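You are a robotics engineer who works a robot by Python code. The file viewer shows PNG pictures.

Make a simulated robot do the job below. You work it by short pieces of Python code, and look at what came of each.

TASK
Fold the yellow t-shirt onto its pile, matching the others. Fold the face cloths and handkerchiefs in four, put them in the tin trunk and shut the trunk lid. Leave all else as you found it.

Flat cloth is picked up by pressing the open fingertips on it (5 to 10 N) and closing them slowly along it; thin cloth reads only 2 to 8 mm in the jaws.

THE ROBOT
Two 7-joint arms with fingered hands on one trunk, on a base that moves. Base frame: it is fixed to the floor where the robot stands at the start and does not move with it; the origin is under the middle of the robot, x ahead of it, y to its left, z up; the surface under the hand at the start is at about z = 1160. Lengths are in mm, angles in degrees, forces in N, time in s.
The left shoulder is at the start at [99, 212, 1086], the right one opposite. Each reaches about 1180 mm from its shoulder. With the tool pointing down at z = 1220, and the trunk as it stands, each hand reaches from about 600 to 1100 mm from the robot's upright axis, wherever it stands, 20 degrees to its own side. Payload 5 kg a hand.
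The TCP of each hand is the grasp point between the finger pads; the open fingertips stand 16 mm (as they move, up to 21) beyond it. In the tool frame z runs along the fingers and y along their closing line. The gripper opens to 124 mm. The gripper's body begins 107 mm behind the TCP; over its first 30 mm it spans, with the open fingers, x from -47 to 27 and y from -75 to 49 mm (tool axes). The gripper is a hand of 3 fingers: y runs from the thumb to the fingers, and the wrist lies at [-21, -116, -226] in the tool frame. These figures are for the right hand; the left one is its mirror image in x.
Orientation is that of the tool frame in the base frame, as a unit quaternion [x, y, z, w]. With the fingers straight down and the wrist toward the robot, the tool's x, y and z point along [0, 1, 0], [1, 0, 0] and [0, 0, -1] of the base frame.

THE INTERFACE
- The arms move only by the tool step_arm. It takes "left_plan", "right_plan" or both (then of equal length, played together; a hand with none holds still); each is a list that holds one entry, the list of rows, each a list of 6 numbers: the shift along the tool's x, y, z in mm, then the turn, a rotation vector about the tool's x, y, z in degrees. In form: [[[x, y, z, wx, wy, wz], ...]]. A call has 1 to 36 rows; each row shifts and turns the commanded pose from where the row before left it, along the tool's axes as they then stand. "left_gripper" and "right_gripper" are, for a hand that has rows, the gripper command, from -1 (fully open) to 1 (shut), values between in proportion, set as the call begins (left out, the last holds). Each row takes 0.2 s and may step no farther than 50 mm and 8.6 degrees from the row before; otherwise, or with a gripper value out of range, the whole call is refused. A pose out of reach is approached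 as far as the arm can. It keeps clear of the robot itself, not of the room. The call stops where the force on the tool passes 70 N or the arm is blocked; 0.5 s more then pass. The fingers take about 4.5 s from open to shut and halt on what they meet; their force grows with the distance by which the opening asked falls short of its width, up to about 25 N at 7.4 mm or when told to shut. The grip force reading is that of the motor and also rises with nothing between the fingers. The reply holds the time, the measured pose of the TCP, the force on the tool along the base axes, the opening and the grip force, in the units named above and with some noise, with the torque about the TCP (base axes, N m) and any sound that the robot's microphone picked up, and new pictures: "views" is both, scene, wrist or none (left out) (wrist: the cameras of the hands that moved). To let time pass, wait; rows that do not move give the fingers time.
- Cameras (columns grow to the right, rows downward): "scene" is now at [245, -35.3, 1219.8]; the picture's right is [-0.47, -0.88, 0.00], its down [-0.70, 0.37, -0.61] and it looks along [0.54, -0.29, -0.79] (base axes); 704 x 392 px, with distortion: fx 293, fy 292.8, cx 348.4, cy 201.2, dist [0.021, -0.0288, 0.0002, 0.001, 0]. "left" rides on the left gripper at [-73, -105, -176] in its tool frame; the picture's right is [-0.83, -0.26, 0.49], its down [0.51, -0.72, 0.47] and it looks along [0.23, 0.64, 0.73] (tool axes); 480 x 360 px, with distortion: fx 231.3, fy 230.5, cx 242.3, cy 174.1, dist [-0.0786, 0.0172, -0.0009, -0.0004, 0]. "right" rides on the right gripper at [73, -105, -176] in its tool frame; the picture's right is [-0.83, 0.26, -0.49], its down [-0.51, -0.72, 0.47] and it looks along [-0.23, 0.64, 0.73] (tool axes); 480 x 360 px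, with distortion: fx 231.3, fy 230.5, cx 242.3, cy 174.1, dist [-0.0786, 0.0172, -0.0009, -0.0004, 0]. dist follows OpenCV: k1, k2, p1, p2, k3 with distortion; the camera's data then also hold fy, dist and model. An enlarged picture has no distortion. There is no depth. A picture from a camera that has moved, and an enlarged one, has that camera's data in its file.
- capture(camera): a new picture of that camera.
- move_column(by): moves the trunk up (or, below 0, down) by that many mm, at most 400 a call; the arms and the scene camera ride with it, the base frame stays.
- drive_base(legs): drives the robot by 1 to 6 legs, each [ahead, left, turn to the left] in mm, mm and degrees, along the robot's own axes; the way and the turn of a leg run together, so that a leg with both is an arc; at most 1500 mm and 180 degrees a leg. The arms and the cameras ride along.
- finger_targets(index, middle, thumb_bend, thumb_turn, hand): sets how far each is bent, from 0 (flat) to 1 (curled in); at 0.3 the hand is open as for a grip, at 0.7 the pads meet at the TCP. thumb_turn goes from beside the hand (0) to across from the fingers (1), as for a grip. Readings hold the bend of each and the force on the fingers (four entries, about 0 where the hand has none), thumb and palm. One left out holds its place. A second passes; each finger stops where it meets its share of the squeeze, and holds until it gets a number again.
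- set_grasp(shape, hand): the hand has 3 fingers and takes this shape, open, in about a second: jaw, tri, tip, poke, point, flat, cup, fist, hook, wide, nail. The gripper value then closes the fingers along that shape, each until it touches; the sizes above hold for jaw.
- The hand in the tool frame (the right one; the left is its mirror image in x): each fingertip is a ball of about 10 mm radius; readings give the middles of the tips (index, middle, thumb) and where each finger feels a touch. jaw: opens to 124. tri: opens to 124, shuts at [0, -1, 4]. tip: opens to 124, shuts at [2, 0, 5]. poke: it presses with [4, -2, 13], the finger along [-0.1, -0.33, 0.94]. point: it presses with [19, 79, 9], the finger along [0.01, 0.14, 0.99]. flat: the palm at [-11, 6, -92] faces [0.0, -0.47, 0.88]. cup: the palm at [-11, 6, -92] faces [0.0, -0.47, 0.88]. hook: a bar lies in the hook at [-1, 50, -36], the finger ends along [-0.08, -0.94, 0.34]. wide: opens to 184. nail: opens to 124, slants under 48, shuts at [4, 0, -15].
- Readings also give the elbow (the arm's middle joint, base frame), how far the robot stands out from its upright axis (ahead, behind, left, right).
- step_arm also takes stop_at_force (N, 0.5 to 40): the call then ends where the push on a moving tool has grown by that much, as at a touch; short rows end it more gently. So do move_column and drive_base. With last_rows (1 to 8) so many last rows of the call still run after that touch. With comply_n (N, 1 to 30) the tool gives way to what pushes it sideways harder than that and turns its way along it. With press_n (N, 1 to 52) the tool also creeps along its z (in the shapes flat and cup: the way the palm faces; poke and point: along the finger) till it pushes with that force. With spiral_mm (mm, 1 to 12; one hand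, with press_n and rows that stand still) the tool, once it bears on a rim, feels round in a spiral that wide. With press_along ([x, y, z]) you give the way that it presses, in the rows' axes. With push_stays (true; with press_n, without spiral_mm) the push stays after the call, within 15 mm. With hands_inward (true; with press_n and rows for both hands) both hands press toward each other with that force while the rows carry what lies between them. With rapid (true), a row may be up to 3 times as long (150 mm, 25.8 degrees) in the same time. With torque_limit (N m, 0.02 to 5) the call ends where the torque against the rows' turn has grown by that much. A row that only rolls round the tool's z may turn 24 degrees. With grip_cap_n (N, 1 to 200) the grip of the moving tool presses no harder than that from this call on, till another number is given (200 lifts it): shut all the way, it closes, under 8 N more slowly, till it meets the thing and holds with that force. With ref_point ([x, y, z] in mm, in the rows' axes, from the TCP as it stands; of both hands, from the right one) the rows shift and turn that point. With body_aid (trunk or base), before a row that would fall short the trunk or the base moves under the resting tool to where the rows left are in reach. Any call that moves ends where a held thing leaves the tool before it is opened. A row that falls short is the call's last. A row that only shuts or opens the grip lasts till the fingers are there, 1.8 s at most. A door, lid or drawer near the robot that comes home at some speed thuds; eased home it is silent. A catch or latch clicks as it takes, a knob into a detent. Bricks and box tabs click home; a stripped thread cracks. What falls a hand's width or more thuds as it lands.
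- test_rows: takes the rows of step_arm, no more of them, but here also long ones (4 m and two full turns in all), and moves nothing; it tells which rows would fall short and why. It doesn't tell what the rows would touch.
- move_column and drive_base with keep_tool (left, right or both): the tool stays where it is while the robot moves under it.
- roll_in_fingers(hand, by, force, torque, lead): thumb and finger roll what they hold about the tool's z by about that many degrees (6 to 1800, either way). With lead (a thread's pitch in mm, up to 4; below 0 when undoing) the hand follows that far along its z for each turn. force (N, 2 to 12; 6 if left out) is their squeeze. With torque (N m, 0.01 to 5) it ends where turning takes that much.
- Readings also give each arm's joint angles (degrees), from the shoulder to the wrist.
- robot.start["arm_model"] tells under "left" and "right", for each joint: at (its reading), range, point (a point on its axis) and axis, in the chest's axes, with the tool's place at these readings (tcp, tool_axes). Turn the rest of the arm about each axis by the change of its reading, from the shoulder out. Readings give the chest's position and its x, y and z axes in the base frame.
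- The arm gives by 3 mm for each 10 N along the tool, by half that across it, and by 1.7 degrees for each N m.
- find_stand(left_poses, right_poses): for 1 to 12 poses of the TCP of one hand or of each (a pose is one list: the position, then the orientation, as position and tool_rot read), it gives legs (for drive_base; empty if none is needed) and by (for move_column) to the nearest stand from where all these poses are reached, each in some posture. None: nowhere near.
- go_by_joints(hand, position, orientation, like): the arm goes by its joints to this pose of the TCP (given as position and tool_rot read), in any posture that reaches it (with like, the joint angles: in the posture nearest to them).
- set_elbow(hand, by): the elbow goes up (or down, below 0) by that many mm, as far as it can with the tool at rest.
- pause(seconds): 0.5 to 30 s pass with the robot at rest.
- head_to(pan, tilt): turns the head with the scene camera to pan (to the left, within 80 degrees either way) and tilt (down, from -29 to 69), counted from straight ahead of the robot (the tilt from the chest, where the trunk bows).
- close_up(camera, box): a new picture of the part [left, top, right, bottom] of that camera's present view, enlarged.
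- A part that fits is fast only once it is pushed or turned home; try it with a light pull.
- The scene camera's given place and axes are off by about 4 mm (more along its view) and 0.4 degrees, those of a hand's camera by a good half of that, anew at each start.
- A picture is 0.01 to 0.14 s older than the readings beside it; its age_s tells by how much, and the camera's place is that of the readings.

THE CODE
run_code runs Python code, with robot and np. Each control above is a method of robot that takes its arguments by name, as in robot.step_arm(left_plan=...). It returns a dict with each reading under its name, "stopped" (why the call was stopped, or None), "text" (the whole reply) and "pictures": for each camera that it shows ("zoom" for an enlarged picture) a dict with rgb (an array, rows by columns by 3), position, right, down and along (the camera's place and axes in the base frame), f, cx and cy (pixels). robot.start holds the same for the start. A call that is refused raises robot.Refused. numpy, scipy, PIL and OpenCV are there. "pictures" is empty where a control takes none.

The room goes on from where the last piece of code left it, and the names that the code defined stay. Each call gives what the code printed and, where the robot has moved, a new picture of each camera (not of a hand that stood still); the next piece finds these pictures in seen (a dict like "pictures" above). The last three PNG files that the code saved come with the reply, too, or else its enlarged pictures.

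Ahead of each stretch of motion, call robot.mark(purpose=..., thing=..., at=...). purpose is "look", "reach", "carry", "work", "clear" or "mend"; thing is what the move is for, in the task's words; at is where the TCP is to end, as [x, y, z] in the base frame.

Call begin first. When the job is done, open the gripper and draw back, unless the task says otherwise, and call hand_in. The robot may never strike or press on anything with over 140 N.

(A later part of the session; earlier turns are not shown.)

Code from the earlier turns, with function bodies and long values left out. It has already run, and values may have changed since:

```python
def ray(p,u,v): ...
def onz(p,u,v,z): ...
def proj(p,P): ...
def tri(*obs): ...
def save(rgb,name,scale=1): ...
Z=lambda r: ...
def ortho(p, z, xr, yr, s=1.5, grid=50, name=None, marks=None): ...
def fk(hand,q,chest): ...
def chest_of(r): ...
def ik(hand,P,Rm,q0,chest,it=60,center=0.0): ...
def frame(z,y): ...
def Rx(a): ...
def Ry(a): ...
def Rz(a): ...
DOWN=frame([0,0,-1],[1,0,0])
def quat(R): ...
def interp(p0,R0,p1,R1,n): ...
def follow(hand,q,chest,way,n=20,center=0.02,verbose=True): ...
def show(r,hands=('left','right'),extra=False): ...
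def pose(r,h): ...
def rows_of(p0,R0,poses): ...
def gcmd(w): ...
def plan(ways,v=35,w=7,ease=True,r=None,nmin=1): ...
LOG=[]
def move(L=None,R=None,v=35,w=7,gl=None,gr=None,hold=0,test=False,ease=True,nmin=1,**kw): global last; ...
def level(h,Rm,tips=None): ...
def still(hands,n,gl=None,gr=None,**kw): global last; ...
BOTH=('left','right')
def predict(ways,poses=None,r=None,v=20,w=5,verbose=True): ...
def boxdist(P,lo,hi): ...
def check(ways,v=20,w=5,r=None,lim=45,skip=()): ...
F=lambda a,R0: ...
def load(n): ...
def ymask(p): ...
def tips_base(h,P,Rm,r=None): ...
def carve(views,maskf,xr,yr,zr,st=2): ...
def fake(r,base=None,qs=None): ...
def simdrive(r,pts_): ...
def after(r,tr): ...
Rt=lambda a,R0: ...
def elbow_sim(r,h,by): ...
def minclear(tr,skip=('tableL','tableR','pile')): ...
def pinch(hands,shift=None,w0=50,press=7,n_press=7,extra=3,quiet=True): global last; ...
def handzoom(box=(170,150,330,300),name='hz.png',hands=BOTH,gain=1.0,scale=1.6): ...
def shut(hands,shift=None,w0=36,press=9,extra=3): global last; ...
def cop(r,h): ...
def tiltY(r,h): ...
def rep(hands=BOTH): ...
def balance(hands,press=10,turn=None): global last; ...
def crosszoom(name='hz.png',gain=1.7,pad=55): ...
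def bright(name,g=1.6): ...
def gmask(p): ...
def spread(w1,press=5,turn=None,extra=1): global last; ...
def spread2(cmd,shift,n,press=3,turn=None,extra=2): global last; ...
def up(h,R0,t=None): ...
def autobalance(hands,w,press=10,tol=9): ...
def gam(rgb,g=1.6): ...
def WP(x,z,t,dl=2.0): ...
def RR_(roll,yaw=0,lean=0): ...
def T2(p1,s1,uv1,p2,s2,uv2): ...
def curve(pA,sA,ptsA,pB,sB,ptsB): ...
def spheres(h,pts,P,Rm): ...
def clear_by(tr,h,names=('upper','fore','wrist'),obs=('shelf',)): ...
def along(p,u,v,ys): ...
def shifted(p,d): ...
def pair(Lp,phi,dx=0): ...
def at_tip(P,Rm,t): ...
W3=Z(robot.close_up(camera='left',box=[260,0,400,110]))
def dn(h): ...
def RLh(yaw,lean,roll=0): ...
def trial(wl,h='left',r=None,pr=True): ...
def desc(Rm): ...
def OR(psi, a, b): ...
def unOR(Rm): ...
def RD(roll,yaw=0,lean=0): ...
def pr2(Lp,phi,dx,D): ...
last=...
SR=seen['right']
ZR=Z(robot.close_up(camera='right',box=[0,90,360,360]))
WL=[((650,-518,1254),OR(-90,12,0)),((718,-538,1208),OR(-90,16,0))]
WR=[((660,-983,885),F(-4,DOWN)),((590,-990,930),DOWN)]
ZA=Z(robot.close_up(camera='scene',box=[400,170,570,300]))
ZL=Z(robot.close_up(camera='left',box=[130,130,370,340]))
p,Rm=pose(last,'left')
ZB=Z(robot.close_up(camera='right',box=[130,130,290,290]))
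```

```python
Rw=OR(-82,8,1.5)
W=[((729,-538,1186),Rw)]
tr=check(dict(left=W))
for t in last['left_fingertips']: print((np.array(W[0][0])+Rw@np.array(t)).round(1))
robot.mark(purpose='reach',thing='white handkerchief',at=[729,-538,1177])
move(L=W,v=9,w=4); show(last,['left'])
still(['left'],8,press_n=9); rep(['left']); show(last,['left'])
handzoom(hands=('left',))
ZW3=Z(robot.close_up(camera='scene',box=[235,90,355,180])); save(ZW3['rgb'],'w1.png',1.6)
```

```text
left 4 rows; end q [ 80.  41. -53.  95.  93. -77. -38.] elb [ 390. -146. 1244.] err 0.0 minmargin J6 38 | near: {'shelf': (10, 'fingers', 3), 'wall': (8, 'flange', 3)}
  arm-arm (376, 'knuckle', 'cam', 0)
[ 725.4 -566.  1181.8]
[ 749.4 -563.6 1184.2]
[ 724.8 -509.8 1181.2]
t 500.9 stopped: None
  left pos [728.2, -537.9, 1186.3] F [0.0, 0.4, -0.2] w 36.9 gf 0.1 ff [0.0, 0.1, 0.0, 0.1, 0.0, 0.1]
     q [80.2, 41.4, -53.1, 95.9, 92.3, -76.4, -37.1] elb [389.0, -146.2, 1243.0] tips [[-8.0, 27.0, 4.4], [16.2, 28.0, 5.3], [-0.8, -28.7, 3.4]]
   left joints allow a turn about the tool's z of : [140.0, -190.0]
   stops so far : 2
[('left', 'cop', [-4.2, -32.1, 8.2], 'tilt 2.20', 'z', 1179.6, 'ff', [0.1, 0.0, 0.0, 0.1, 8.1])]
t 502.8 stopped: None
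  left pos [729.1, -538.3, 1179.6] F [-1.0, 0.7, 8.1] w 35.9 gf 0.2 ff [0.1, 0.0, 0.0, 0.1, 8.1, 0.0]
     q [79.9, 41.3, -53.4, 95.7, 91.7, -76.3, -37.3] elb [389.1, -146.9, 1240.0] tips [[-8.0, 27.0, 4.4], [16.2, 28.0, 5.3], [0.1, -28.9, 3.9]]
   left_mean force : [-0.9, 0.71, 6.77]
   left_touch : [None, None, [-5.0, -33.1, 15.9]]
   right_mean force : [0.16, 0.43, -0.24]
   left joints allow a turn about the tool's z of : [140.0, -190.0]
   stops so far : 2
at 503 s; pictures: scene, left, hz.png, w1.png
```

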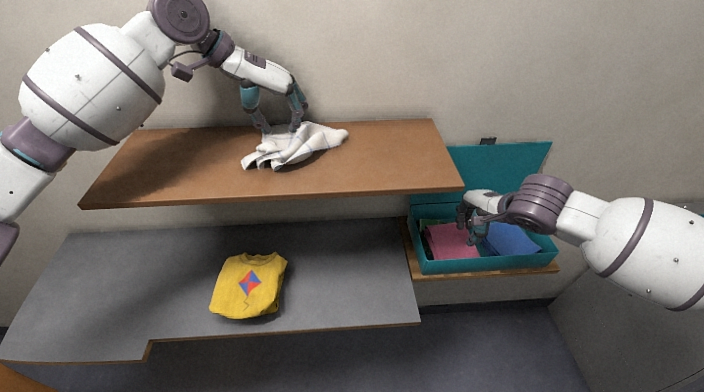

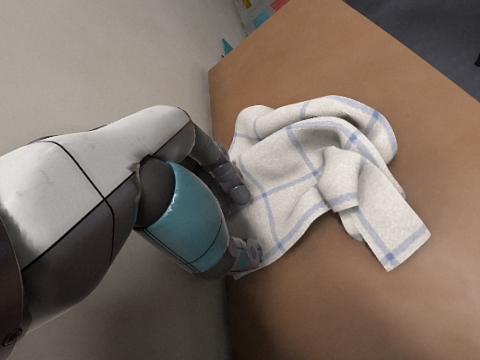

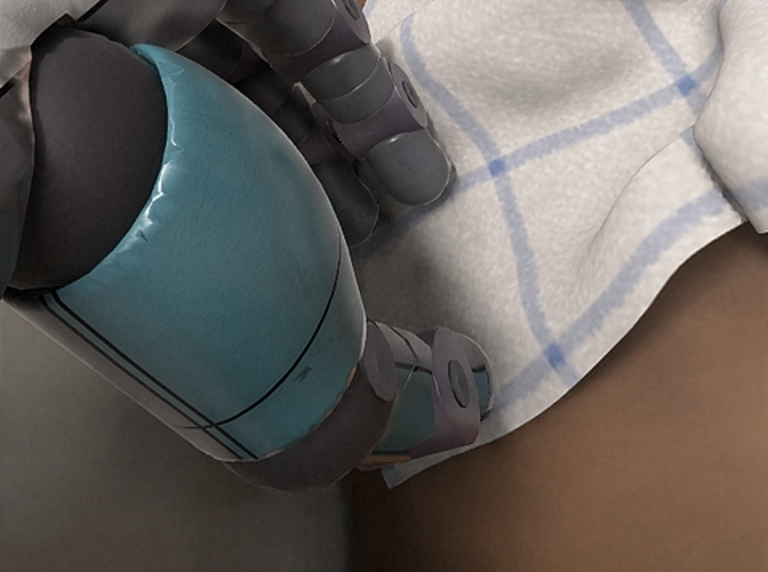

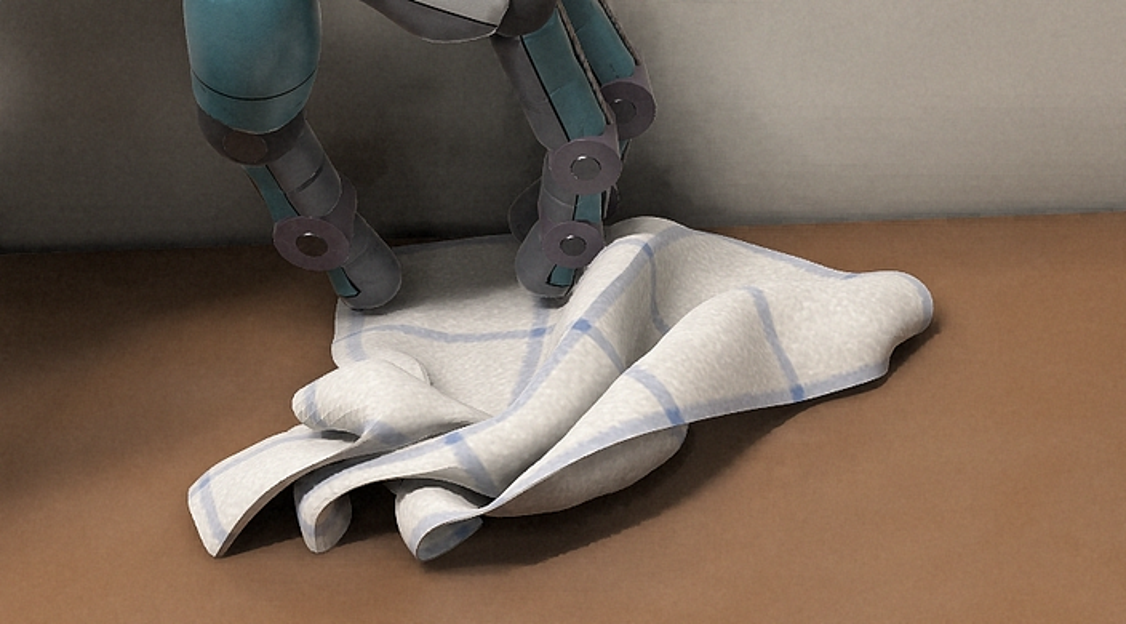

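```python
for i,r in enumerate(LOG):
    if 20<=i<=78:
        for h in BOTH:
            if h+'_wrist_force' in r and r[h+'_wrist_force'][2]>3.5:
                p,Rm=pose(r,h)
                print(i,h,p.round(1),'Fz',r[h+'_wrist_force'][2],'w',r[h+'_grip_width'],'ztool-in-tool',(Rm.T@[0,0,-1]).round(3),'ff',r[h+'_finger forces'],r.get(h+'_touch'))
p,Rm=pose(last,'left'); print((Rm.T@[0,0,-1]).round(3))
_,_,pts,_=fk('left',last['left_joint angles'],chest_of(last)); print(pts.round())
```

```text
27 left [ 675.7 -598.9  817.3] Fz 7.4 w 30.4 ztool-in-tool [-0. -0.  1.] ff [0.1, 0.0, 0.0, 0.0, 3.9, 0.0] [None, None, [-5.5, -29.9, 16.0]]
27 right [ 662.8 -804.2  815.2] Fz 5.9 w 29.1 ztool-in-tool [-0. -0.  1.] ff [0.1, 0.0, 0.0, 0.1, 5.5, 0.1] [None, None, [5.1, -28.9, 16.1]]
28 left [ 662.8 -596.2  816.8] Fz 4.4 w 0.0 ztool-in-tool [-0. -0.  1.] ff [0.0, 0.0, 0.0, 0.0, 0.0, 0.1] None
30 left [ 666.4 -599.6  817.2] Fz 9.4 w 34.8 ztool-in-tool [0. 0. 1.] ff [2.0, 0.0, 0.1, 0.1, 0.0, 0.0] [[-13.7, 28.5, 16.4], None, None]
30 right [ 652.9 -805.   814.9] Fz 9.1 w 35.6 ztool-in-tool [-0.  0.  1.] ff [0.2, 0.0, 0.0, 0.0, 0.0, 0.0] None
31 left [ 654.8 -598.7  816.4] Fz 7.7 w 0.0 ztool-in-tool [0. 0. 1.] ff [0.0, 0.1, 0.1, 0.0, 0.0, 0.0] None
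31 right [ 641.4 -806.5  814.6] Fz 7.6 w 0.0 ztool-in-tool [-0.  0.  1.] ff [0.0, 0.0, 0.0, 0.0, 0.0, 0.0] None
32 left [ 665.8 -599.9  817.5] Fz 12.2 w 35.9 ztool-in-tool [0. 0. 1.] ff [2.0, 0.0, 0.0, 0.0, 0.0, 0.0] [[-14.0, 31.9, 15.9], None, None]
32 right [ 651.6 -804.9  815.2] Fz 8.2 w 34.6 ztool-in-tool [-0.  0.  1.] ff [1.9, 0.2, 0.1, 0.0, 0.1, 0.0] [[13.6, 29.2, 17.2], None, None]
33 left [ 666.5 -600.2  816.8] Fz 9.5 w 37.2 ztool-in-tool [ 0. -0.  1.] ff [0.0, 0.0, 0.1, 0.0, 0.1, 0.0] None
33 right [ 652.8 -804.6  814.9] Fz 10.2 w 35.6 ztool-in-tool [-0.  0.  1.] ff [1.4, 0.0, 0.1, 0.0, 0.2, 0.0] [[14.6, 31.5, 16.8], None, None]
34 left [ 665.5 -601.2  816.3] Fz 10.0 w 0.0 ztool-in-tool [ 0. -0.  1.] ff [0.0, 0.1, 0.0, 0.0, 0.0, 0.0] None
34 right [ 652.  -803.8  814.5] Fz 9.3 w 0.0 ztool-in-tool [-0.  0.  1.] ff [0.1, 0.0, 0.0, 0.1, 2.0, 0.0] [None, None, [2.1, -16.0, 16.2]]
37 left [ 668.8 -614.9  816.8] Fz 9.2 w 41.6 ztool-in-tool [-0. -0.  1.] ff [0.0, 0.0, 0.0, 0.0, 0.8, 0.0] [None, None, [-5.3, -37.3, 16.5]]
38 left [ 667.8 -615.5  816.8] Fz 11.7 w 0.0 ztool-in-tool [-0. -0.  1.] ff [0.1, 0.1, 0.0, 0.0, 7.4, 0.0] [None, None, [-3.9, -17.8, 15.5]]
43 left [ 606.9 -601.2  817.2] Fz 6.4 w 3.1 ztool-in-tool [ 0. -0.  1.] ff [0.0, 0.0, 0.0, 0.0, 0.1, 0.1] None
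43 right [ 558.  -789.9  815. ] Fz 5.3 w 3.1 ztool-in-tool [0. 0. 1.] ff [0.0, 0.1, 0.0, 0.0, 0.0, 0.0] None
44 left [ 589.8 -598.2  815.4] Fz 7.3 w 23.1 ztool-in-tool [0. 0. 1.] ff [1.7, 0.1, 0.0, 0.1, 0.1, 0.0] [[-13.1, 19.2, 15.3], None, None]
44 right [ 543.5 -788.9  814.1] Fz 7.4 w 19.8 ztool-in-tool [-0.  0.  1.] ff [0.0, 0.0, 0.0, 0.0, 0.0, 0.1] None
49 left [ 570.  -615.3  816.6] Fz 8.6 w 42.4 ztool-in-tool [-0.  0.  1.] ff [0.6, 0.0, 0.1, 0.0, 0.1, 0.1] [[-13.8, 32.2, 16.4], None, None]
49 right [ 550.1 -773.1  814.9] Fz 6.5 w 39.3 ztool-in-tool [0. 0. 1.] ff [0.1, 0.0, 0.0, 0.0, 0.0, 0.0] None
50 left [ 570.3 -615.6  816.5] Fz 9.8 w 42.6 ztool-in-tool [-0.  0.  1.] ff [0.8, 0.1, 0.0, 0.0, 0.0, 0.1] [[-13.4, 31.9, 16.0], None, None]
50 right [ 550.3 -772.6  815.1] Fz 10.9 w 37.2 ztool-in-tool [0. 0. 1.] ff [1.3, 0.1, 0.0, 0.0, 0.1, 0.1] [[13.7, 26.5, 15.6], None, None]
51 left [ 569.7 -630.7  815.2] Fz 5.9 w 4.9 ztool-in-tool [-0.  0.  1.] ff [0.3, 0.0, 0.1, 0.0, 0.0, 0.0] None
51 right [ 550.4 -758.7  814.6] Fz 8.3 w 7.5 ztool-in-tool [0. 0. 1.] ff [0.0, 0.1, 0.0, 0.0, 0.1, 0.0] None
59 left [ 573.  -629.1  816.3] Fz 4.0 w 0.0 ztool-in-tool [-0.  0.  1.] ff [0.0, 0.0, 0.1, 0.1, 0.1, 0.1] None
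59 right [ 569.4 -760.1  815.4] Fz 3.7 w 4.7 ztool-in-tool [ 0. -0.  1.] ff [0.0, 0.0, 0.1, 0.0, 0.0, 0.1] None
60 left [ 572.9 -608.   816.2] Fz 7.2 w 28.6 ztool-in-tool [0. 0. 1.] ff [0.3, 0.2, 0.0, 0.1, 5.9, 0.0] [[-13.2, 25.9, 15.4], [10.4, 19.9, 16.1], [-4.7, -25.0, 16.1]]
61 left [ 572.9 -601.1  816.5] Fz 4.0 w 27.8 ztool-in-tool [0. 0. 1.] ff [1.1, 0.0, 0.0, 0.1, 1.6, 0.0] [[-13.0, 30.3, 16.6], None, [-5.9, -26.3, 16.1]]
61 right [ 569.2 -789.7  815.2] Fz 3.6 w 28.6 ztool-in-tool [-0. -0.  1.] ff [0.0, 0.0, 0.0, 0.1, 0.3, 0.0] [None, None, [5.6, -27.0, 16.1]]
64 right [ 507.8 -686.1  815.3] Fz 9.2 w 43.7 ztool-in-tool [-0.  0.  1.] ff [0.0, 0.0, 0.1, 0.0, 0.0, 0.0] None
65 right [ 507.8 -686.4  815.5] Fz 7.7 w 42.9 ztool-in-tool [-0. -0.  1.] ff [0.0, 0.0, 0.0, 0.1, 0.0, 0.1] None
66 right [ 508.1 -686.2  815.7] Fz 11.6 w 41.1 ztool-in-tool [-0. -0.  1.] ff [0.0, 0.0, 0.0, 0.1, 0.0, 0.0] None
67 right [ 508.5 -686.2  815.2] Fz 7.7 w 42.9 ztool-in-tool [ 0. -0.  1.] ff [0.1, 0.1, 0.0, 0.1, 0.3, 0.0] None
68 right [ 508.5 -686.2  814.3] Fz 9.1 w 9.1 ztool-in-tool [-0. -0.  1.] ff [0.0, 0.0, 0.1, 0.0, 0.0, 0.0] None
78 left [ 606.  -705.2 1179.1] Fz 8.2 w 40.6 ztool-in-tool [-0. -0.  1.] ff [0.0, 0.0, 0.1, 0.1, 0.0, 0.0] None
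[-0.1 -0.   1. ]
[[  32. -528. 1360.]
 [  31. -444. 1360.]
 [ 131. -349. 1321.]
 [ 388. -147. 1240.]
 [ 507. -218. 1286.]
 [ 701. -416. 1401.]
 [ 712. -450. 1359.]]
at 503 s; pictures: none, as the robot has not moved
```

```python
robot.mark(purpose='mend',thing='white handkerchief',at=[729,-542,1178])
move(L=[((729,-542,1183.5),OR(-82,6.5,-0.8))],v=3,w=2,gl=gcmd(47),nmin=3)
still(['left'],6,press_n=8); rep(['left']); show(last,['left'])
ZW3=Z(robot.close_up(camera='scene',box=[245,95,325,150])); save(ZW3['rgb'],'w1.png',1.6)
```

```text
! left off by 3.9 mm 0.5 deg
[('left', 'cop', [-12.5, 1.8, 8.2], 'tilt 0.78', 'z', 1177.9, 'ff', [4.3, 0.0, 0.1, 0.0, 3.9])]
t 505.6 stopped: None
  left pos [729.5, -543.4, 1177.9] F [0.4, -2.5, 8.3] w 41.9 gf 0.6 ff [4.3, 0.0, 0.1, 0.0, 3.9, 0.1]
     q [80.8, 39.9, -54.1, 94.0, 92.2, -78.4, -36.9] elb [398.2, -155.8, 1243.2] tips [[-8.4, 31.3, 5.0], [16.4, 30.6, 5.2], [0.2, -27.3, 3.4]]
   left_mean force : [0.07, -0.93, 7.2]
   left_touch : [[-13.3, 33.2, 15.8], None, [-4.6, -31.5, 16.3]]
   right_mean force : [0.16, 0.51, -0.13]
   left joints allow a turn about the tool's z of : [140.0, -190.0]
   stops so far : 2
at 506 s; pictures: scene, left, w1.png
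```

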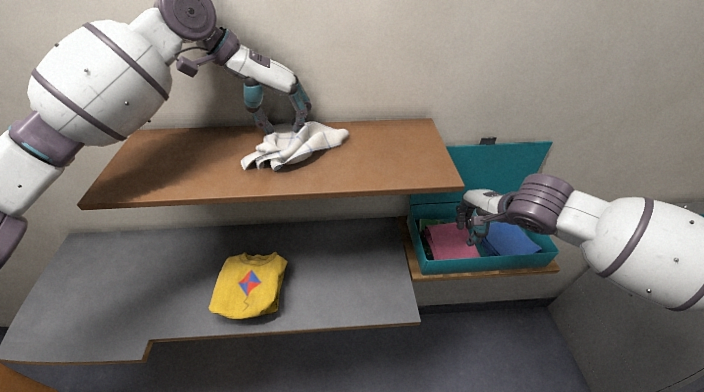

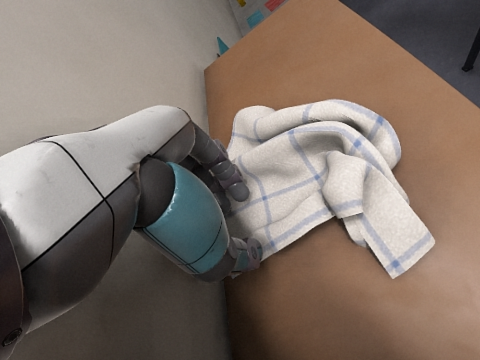

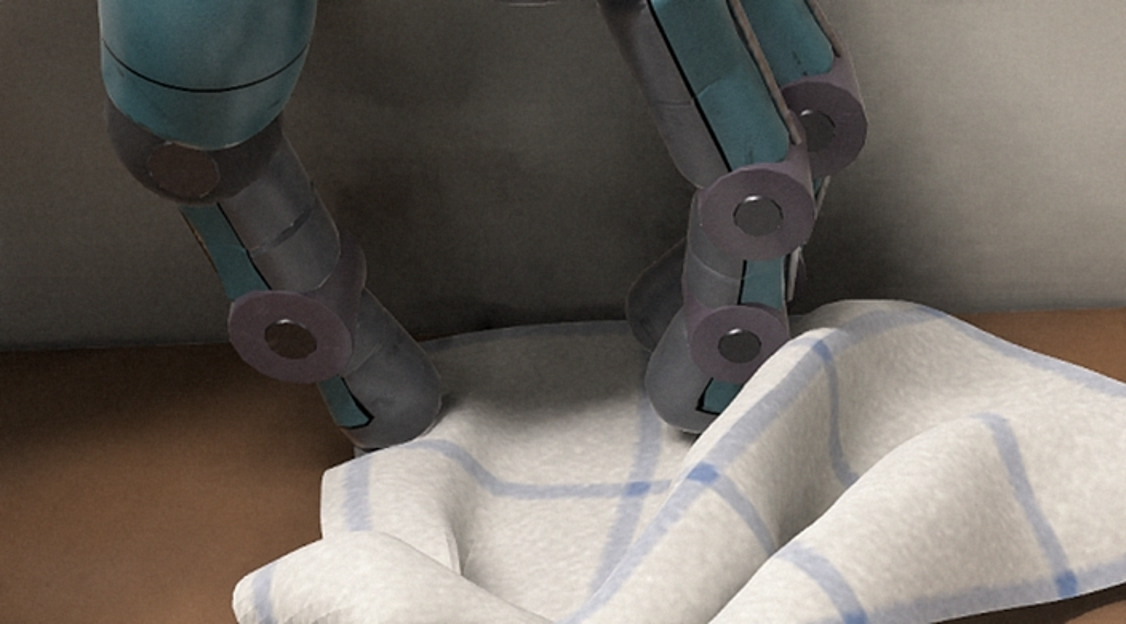

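```python
ZL2=Z(robot.close_up(camera='left',box=[190,160,350,300])); save(ZL2['rgb'],'b.png',2)
o1=ortho(ZL,1161,(660,780),(-600,-470),s=5,grid=20); o2=ortho(ZL2,1161,(660,780),(-600,-470),s=5,grid=20)
print(type(o1))
from PIL import Image
Image.fromarray(np.hstack([np.array(o1),np.array(o2)])).save('o.png')
```

```text
<class 'numpy.ndarray'>
at 506 s; pictures: b.png, o.png
```

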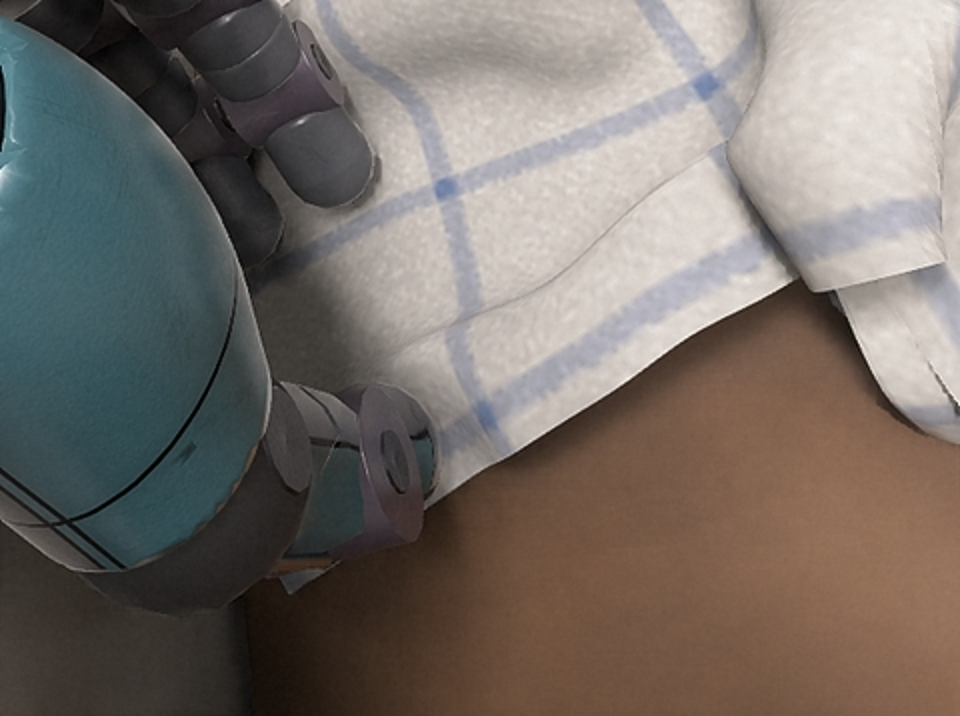

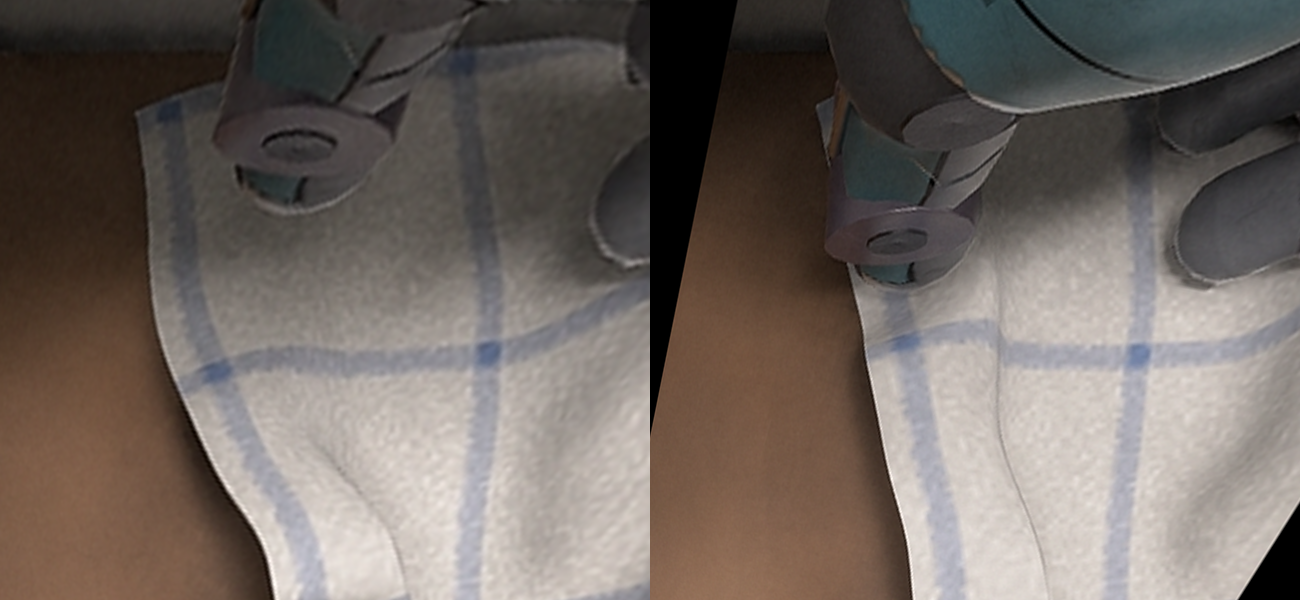

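```python
robot.mark(purpose='work',thing='white handkerchief',at=[729,-543,1178])
shut(['left'],w0=44,press=7,extra=3)
ZL2=Z(robot.close_up(camera='left',box=[190,160,350,300])); save(ZL2['rgb'],'b.png',2)
ZW3=Z(robot.close_up(camera='scene',box=[245,95,325,150])); save(ZW3['rgb'],'w1.png',1.6)
```

```text
t 508.1 stopped: None
  left pos [730.1, -542.9, 1177.3] F [0.0, -1.2, 6.4] w 5.7 gf 25.2 ff [0.0, 0.0, 0.1, 0.0, 0.0, 0.0]
     q [80.8, 39.8, -54.1, 93.9, 92.1, -78.4, -37.0] elb [398.2, -155.8, 1243.2] tips [[-8.1, 9.1, 3.1], [15.6, 7.7, 3.0], [0.1, -3.2, -0.7]]
   left_mean force : [0.65, -0.68, 6.71]
   right_mean force : [0.11, 0.47, -0.24]
   left joints allow a turn about the tool's z of : [140.0, -190.0]
   stops so far : 2
at 508 s; pictures: scene, left, b.png, w1.png
```

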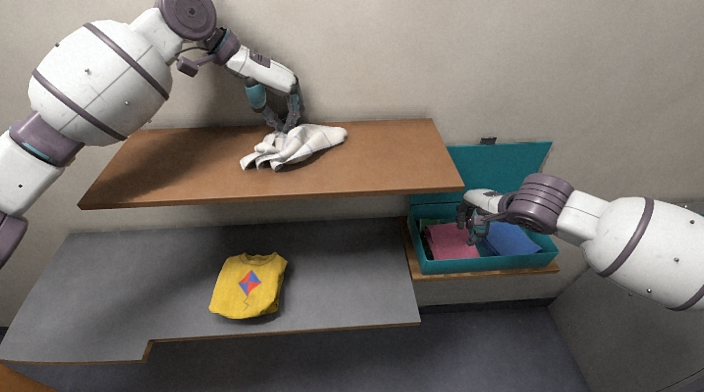

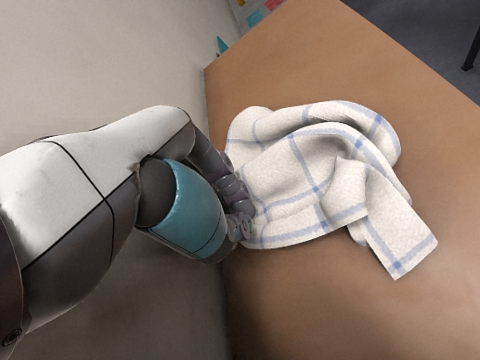

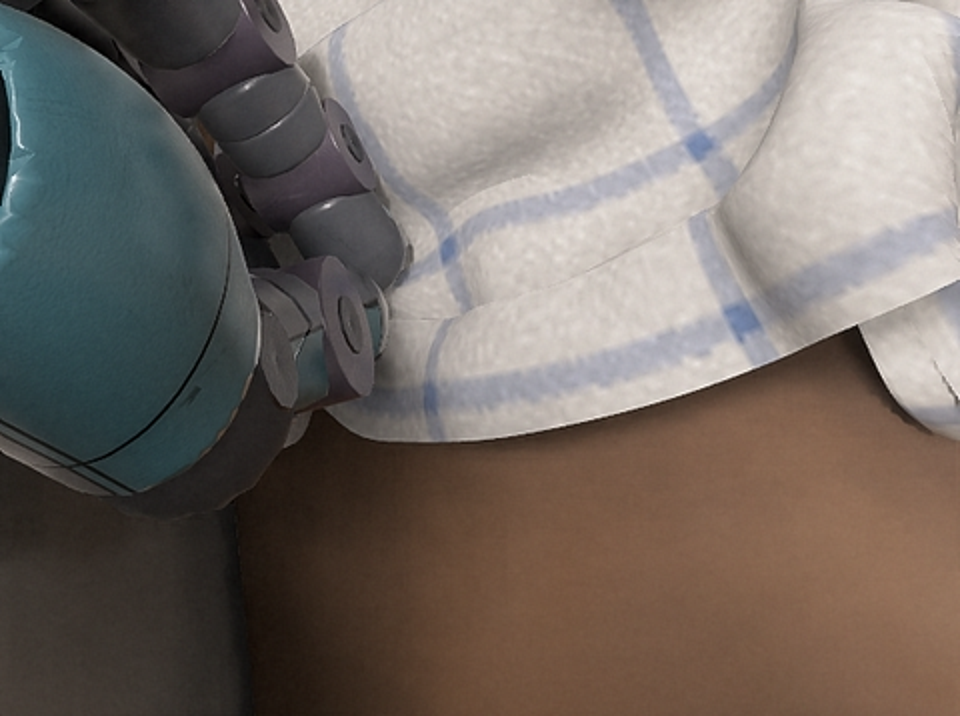

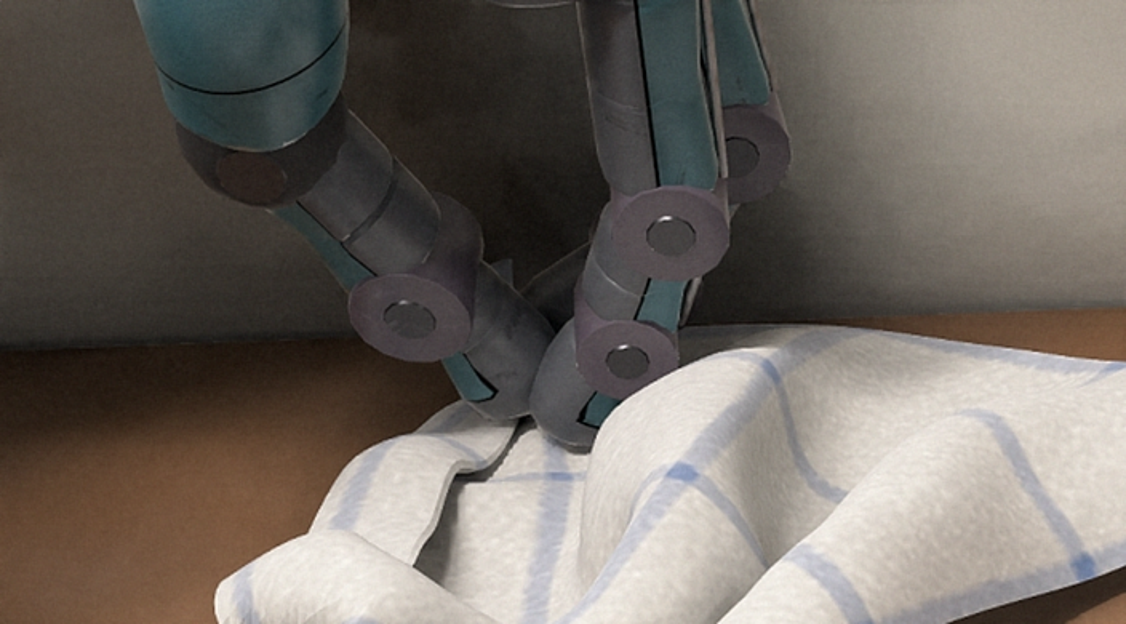

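```python
robot.mark(purpose='carry',thing='white handkerchief',at=[700,-540,1235])
move(L=[((724,-542,1200),OR(-82,7,0)),((700,-540,1238),OR(-82,8,0))],v=[9,14],w=4,hold=1); show(last,['left'])
ZL2=Z(robot.close_up(camera='left',box=[190,140,390,320])); save(ZL2['rgb'],'b.png',2)
ZW3=Z(robot.close_up(camera='scene',box=[225,75,355,180])); save(ZW3['rgb'],'w1.png',1.8)
```

```text
! left off by 3.4 mm 0.3 deg
t 510.1 stopped: None
  left pos [700.6, -539.4, 1234.7] F [0.0, 0.3, 0.1] w 1.0 gf 10.7 ff [0.1, 0.0, 0.0, 0.0, 0.0, 0.1]
     q [83.3, 42.0, -51.7, 99.6, 93.2, -80.8, -32.6] elb [392.0, -141.9, 1262.9] tips [[-8.7, 9.5, 5.2], [16.4, 7.2, 4.7], [0.0, -4.0, 0.8]]
   left joints allow a turn about the tool's z of : [150.0, -190.0]
   stops so far : 2
at 510 s; pictures: scene, left, b.png, w1.png
```

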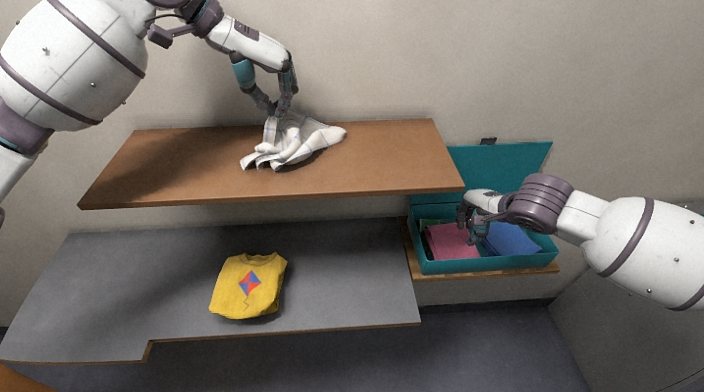

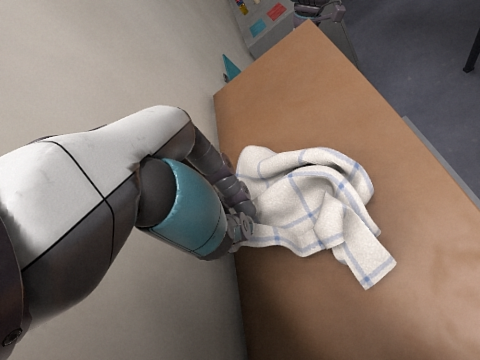

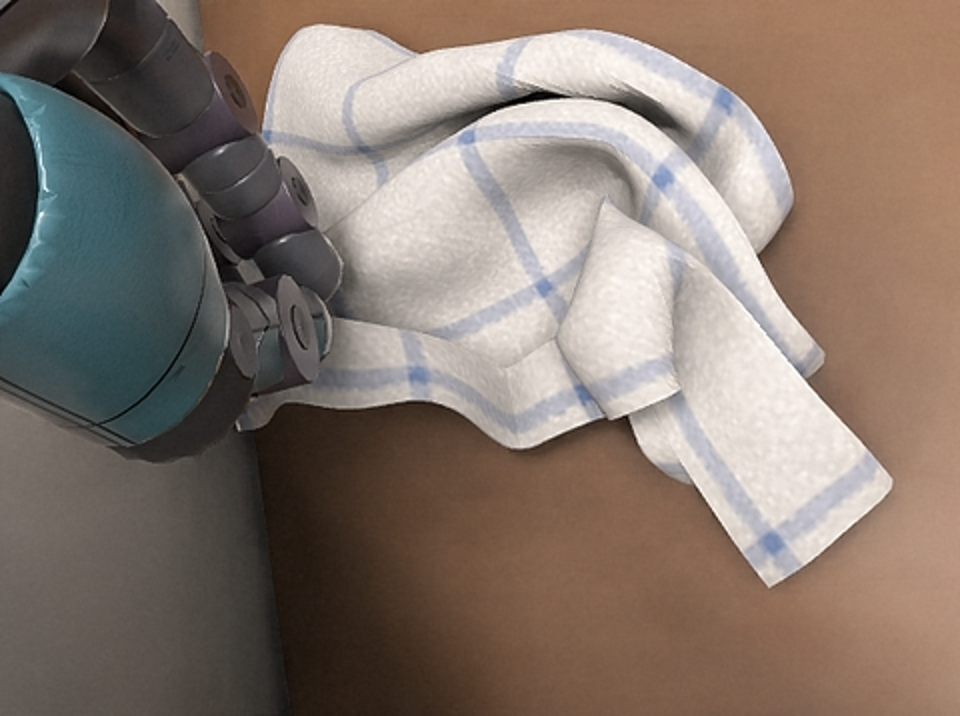

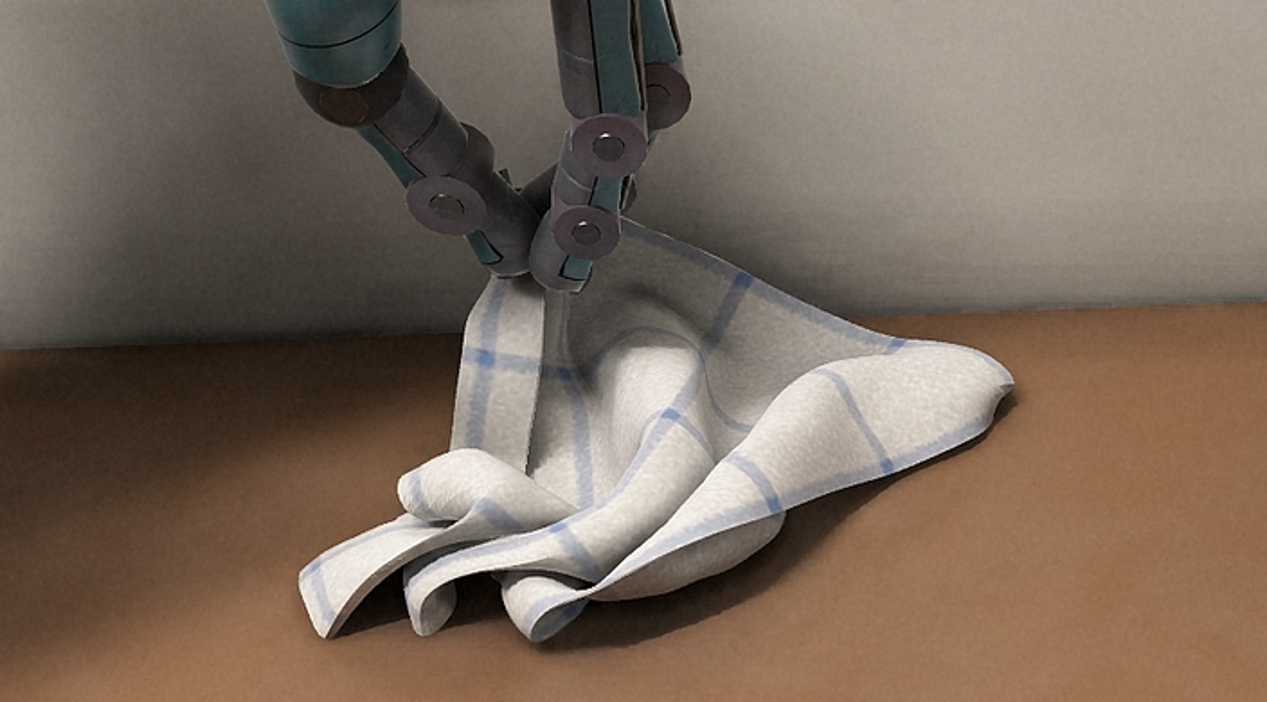

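```python
WL=[((625,-560,1300),OR(-82,6,0)),((535,-590,1310),OR(-82,2,0)),((455,-608,1270),OR(-80,-2,0)),((425,-612,1205),OR(-78,-4,0))]
WR=[((545,-975,955),RD(8,0,0)),((500,-935,968),RD(20,3,-3)),((470,-885,970),RD(33,5,-5)),((455,-850,968),RD(42,6,-6))]
tr=check(dict(left=WL,right=WR))
for h in tr: print(h,[t[0].round().astype(int).tolist() for t in tr[h][::5]])
ps=move(L=WL,R=WR,v=22,w=6,test=True)
if minclear(tr)>18:
    robot.mark(purpose='carry',thing='white handkerchief',at=[425,-612,1205])
    move(L=WL,R=WR,v=22,w=6,gr=gcmd(45),hold=4); show(last)
    ZW3=Z(robot.close_up(camera='scene',box=[240,180,440,360])); save(gam(ZW3['rgb'],1.2),'w1.png',1.5)
```

```text
left 20 rows; end q [ 79.  49. -53. 136.  94. -78.   6.] elb [ 348. -100. 1248.] err 0.0 minmargin J4 8 | near: {'wall': (41, 'flange', 0)}
right 20 rows; end q [ 24.  81. -44. 133.  61. -25.  63.] elb [   87. -1336.  1269.] err 0.0 minmargin J4 11 | near: {'shelf': (29, 'cam', 0)}
  arm-arm (237, 'knuckle', 'cam', 19)
left [[84, 42, -52, 100, 94, -81, -32], [87, 43, -50, 108, 97, -85, -21], [88, 44, -49, 119, 101, -85, -9], [84, 47, -50, 131, 99, -81, 3]]
right [[37, 70, -43, 123, 37, -62, 55], [32, 77, -41, 129, 40, -54, 61], [29, 82, -41, 132, 50, -42, 63], [26, 83, -42, 133, 57, -31, 63]]
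18 rows; every row is in reach
left fingertips at the last pose, as now bent (base frame): [[418.0, -623.0, 1200.0], [442.0, -616.0, 1200.0], [424.0, -609.0, 1204.0]]
right fingertips at the last pose, as now bent (base frame): [[479.0, -838.0, 967.0], [480.0, -856.0, 951.0], [429.0, -850.0, 967.0]]
t 514.6 stopped: None
  left pos [424.8, -612.3, 1204.6] F [0.3, -0.1, -0.2] w 0.8 gf 11.1 ff [0.0, 0.1, 0.1, 0.1, 0.0, 0.1]
     q [79.2, 48.9, -53.6, 135.9, 93.6, -77.3, 5.8] elb [348.1, -98.9, 1251.0] tips [[-8.7, 9.5, 5.2], [16.4, 7.2, 4.7], [0.0, -4.0, 0.8]]
  right pos [455.4, -850.1, 968.1] F [0.4, 0.6, -0.3] w 41.6 gf 0.1 ff [0.1, 0.0, 0.0, 0.0, 0.0, 0.1]
     q [23.2, 81.0, -42.8, 132.6, 60.1, -24.7, 63.0] elb [86.0, -1336.0, 1267.9] tips [[8.6, 31.9, 4.8], [-15.8, 31.8, 4.3], [0.1, -32.5, 4.1]]
   left_mean force : [0.3, 0.0, -0.22]
   right_mean force : [0.24, 0.3, -0.28]
   left joints allow a turn about the tool's z of : [190.0, -30.0]
   right joints allow a turn about the tool's z of : [120.0, -10.0]
   stops so far : 2
at 515 s; pictures: scene, right, left, w1.png
```

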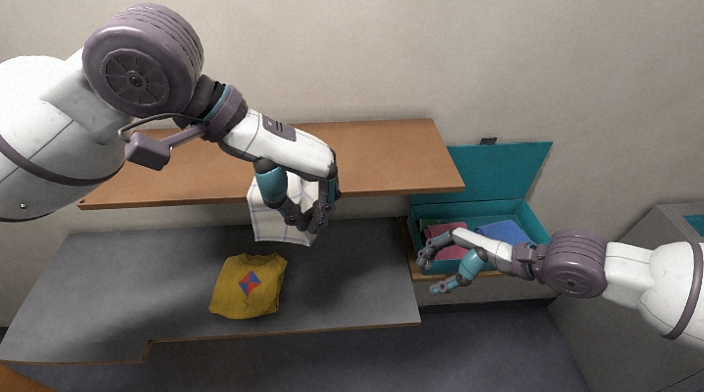

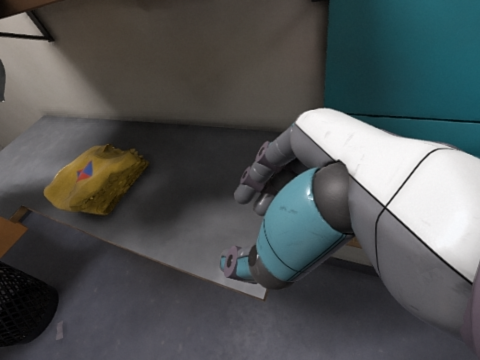

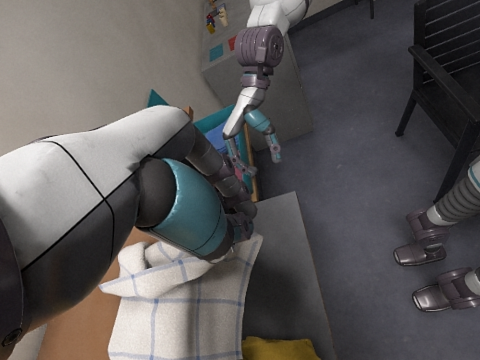

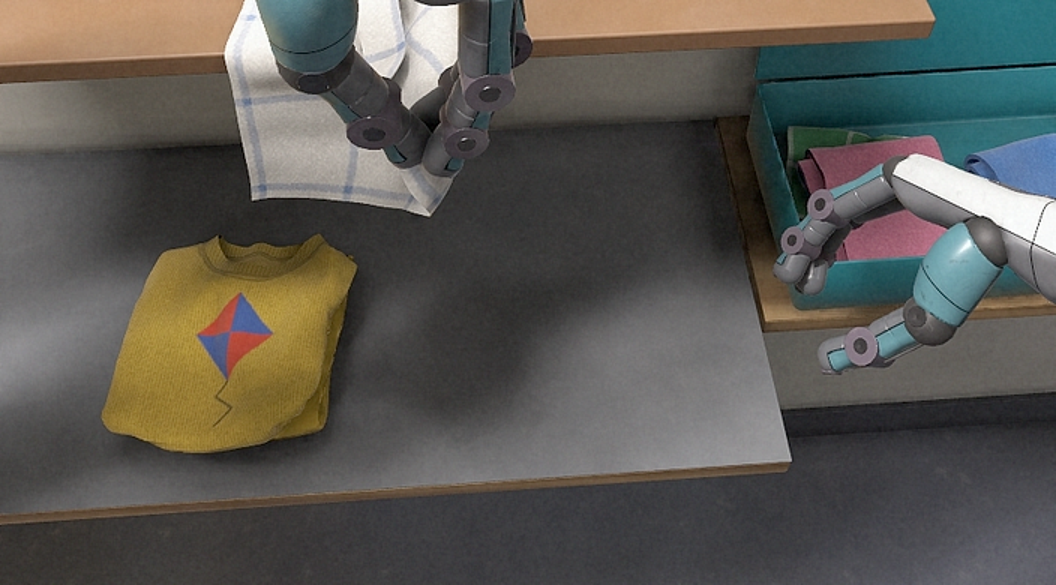

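```python
ZL2=Z(robot.close_up(camera='left',box=[80,190,300,360])); save(gam(ZL2['rgb'],1.2),'b.png',2.4)
ZW3=Z(robot.close_up(camera='scene',box=[230,150,360,260])); save(gam(ZW3['rgb'],1.2),'w1.png',1.8)
```

```text
at 515 s; pictures: b.png, w1.png
```

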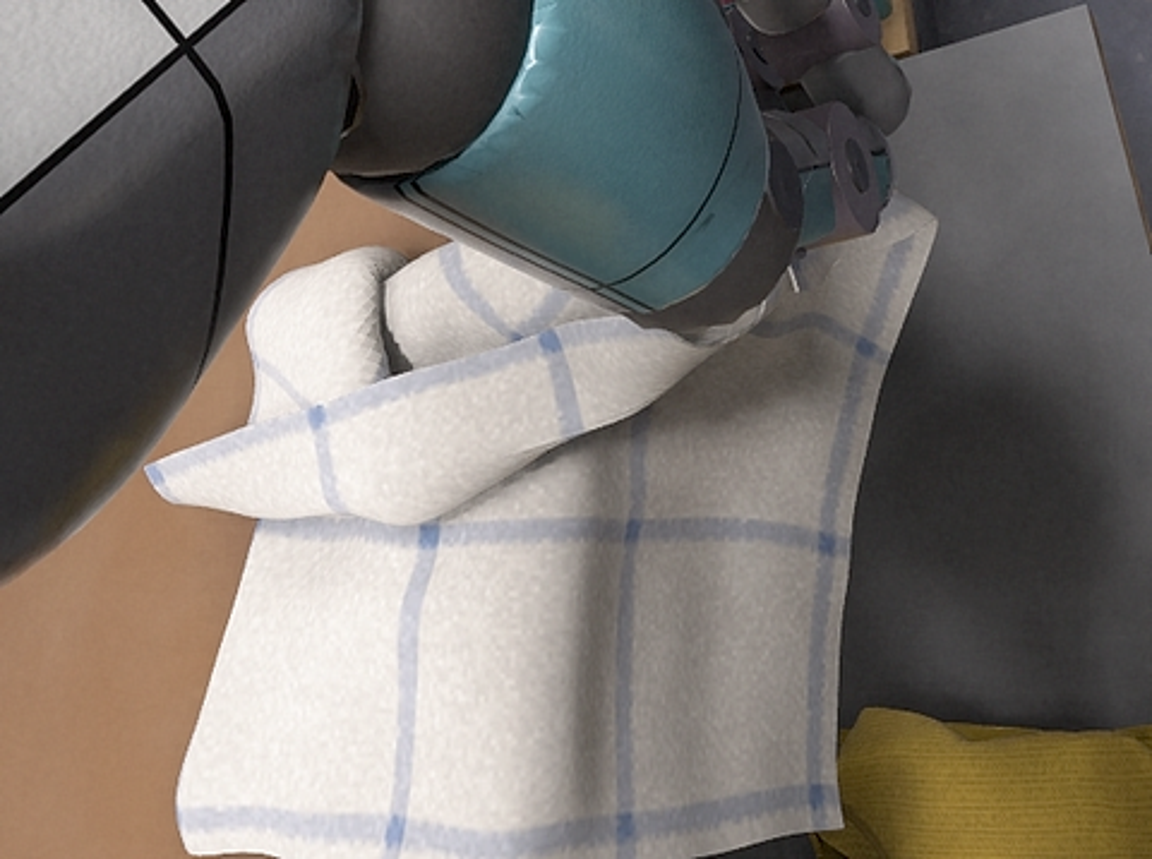

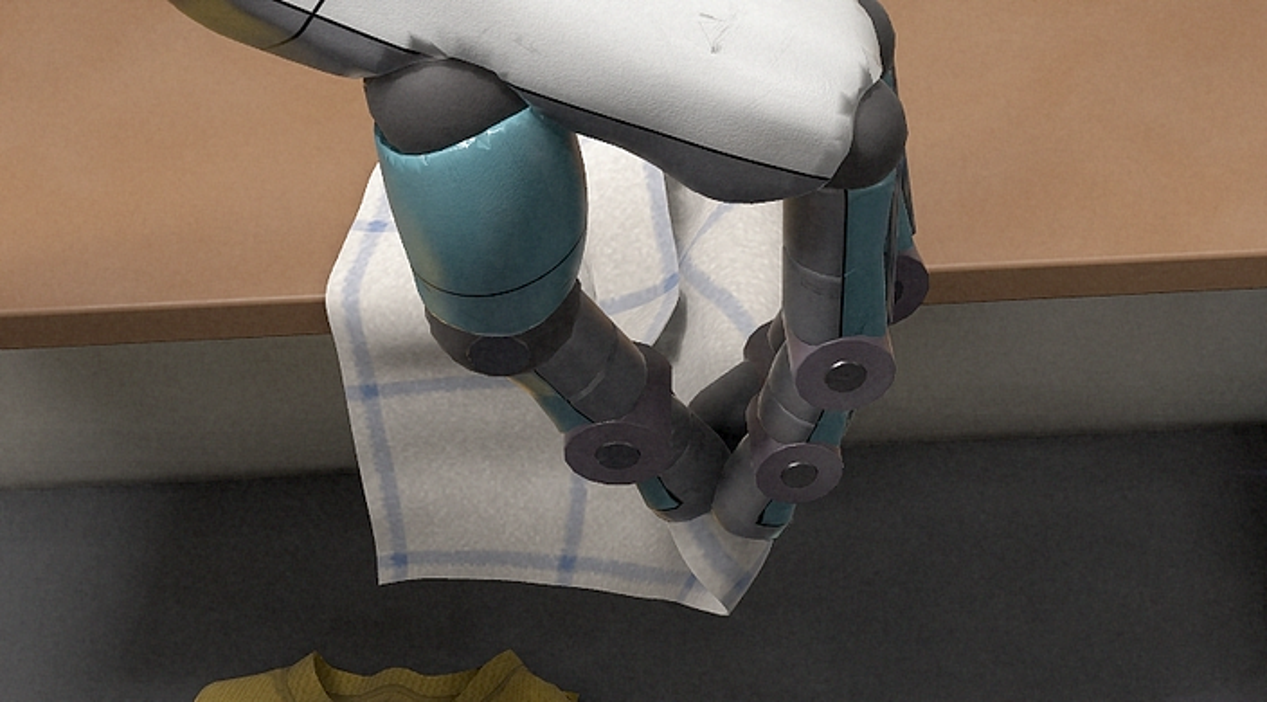

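```python
WL=[((420,-665,1185),OR(-72,-6,0)),((415,-715,1145),OR(-62,-8,3))]
tr=check(dict(left=WL))
ps=move(L=WL,v=14,w=4,test=True)
if minclear(tr)>18:
    move(L=WL,v=14,w=4,hold=5); show(last,['left'])
    ZW3=Z(robot.close_up(camera='scene',box=[250,150,450,350])); save(gam(ZW3['rgb'],1.2),'w1.png',1.5)
    Rc=robot.capture(camera='right')['pictures']['right']; save(gam(Rc['rgb'],1.2),'r.png',2)
```

```text
left 8 rows; end q [ 77.  37. -63. 137.  72. -77.  33.] elb [ 401. -178. 1207.] err 0.0 minmargin J4 7 | near: {}
  arm-arm (136, 'knuckle', 'cam', 7)
10 rows; every row is in reach
left fingertips at the last pose, as now bent (base frame): [[410.0, -727.0, 1141.0], [431.0, -714.0, 1139.0], [413.0, -712.0, 1144.0]]
t 518.0 stopped: None
  left pos [414.8, -715.0, 1144.6] F [0.2, 0.1, -0.4] w 0.8 gf 10.6 ff [0.0, 0.0, 0.1, 0.0, 0.0, 0.0]
     q [76.6, 36.8, -62.8, 136.7, 72.4, -77.3, 33.0] elb [401.1, -179.0, 1205.1] tips [[-8.7, 9.5, 5.2], [16.4, 7.2, 4.7], [-1.3, -4.6, 0.3]]
   left_mean force : [0.2, -0.06, -0.42]
   right_mean force : [0.38, 0.27, -0.16]
   left joints allow a turn about the tool's z of : [210.0, -180.0]
   stops so far : 2
at 520 s; pictures: scene, left, w1.png, r.png
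```

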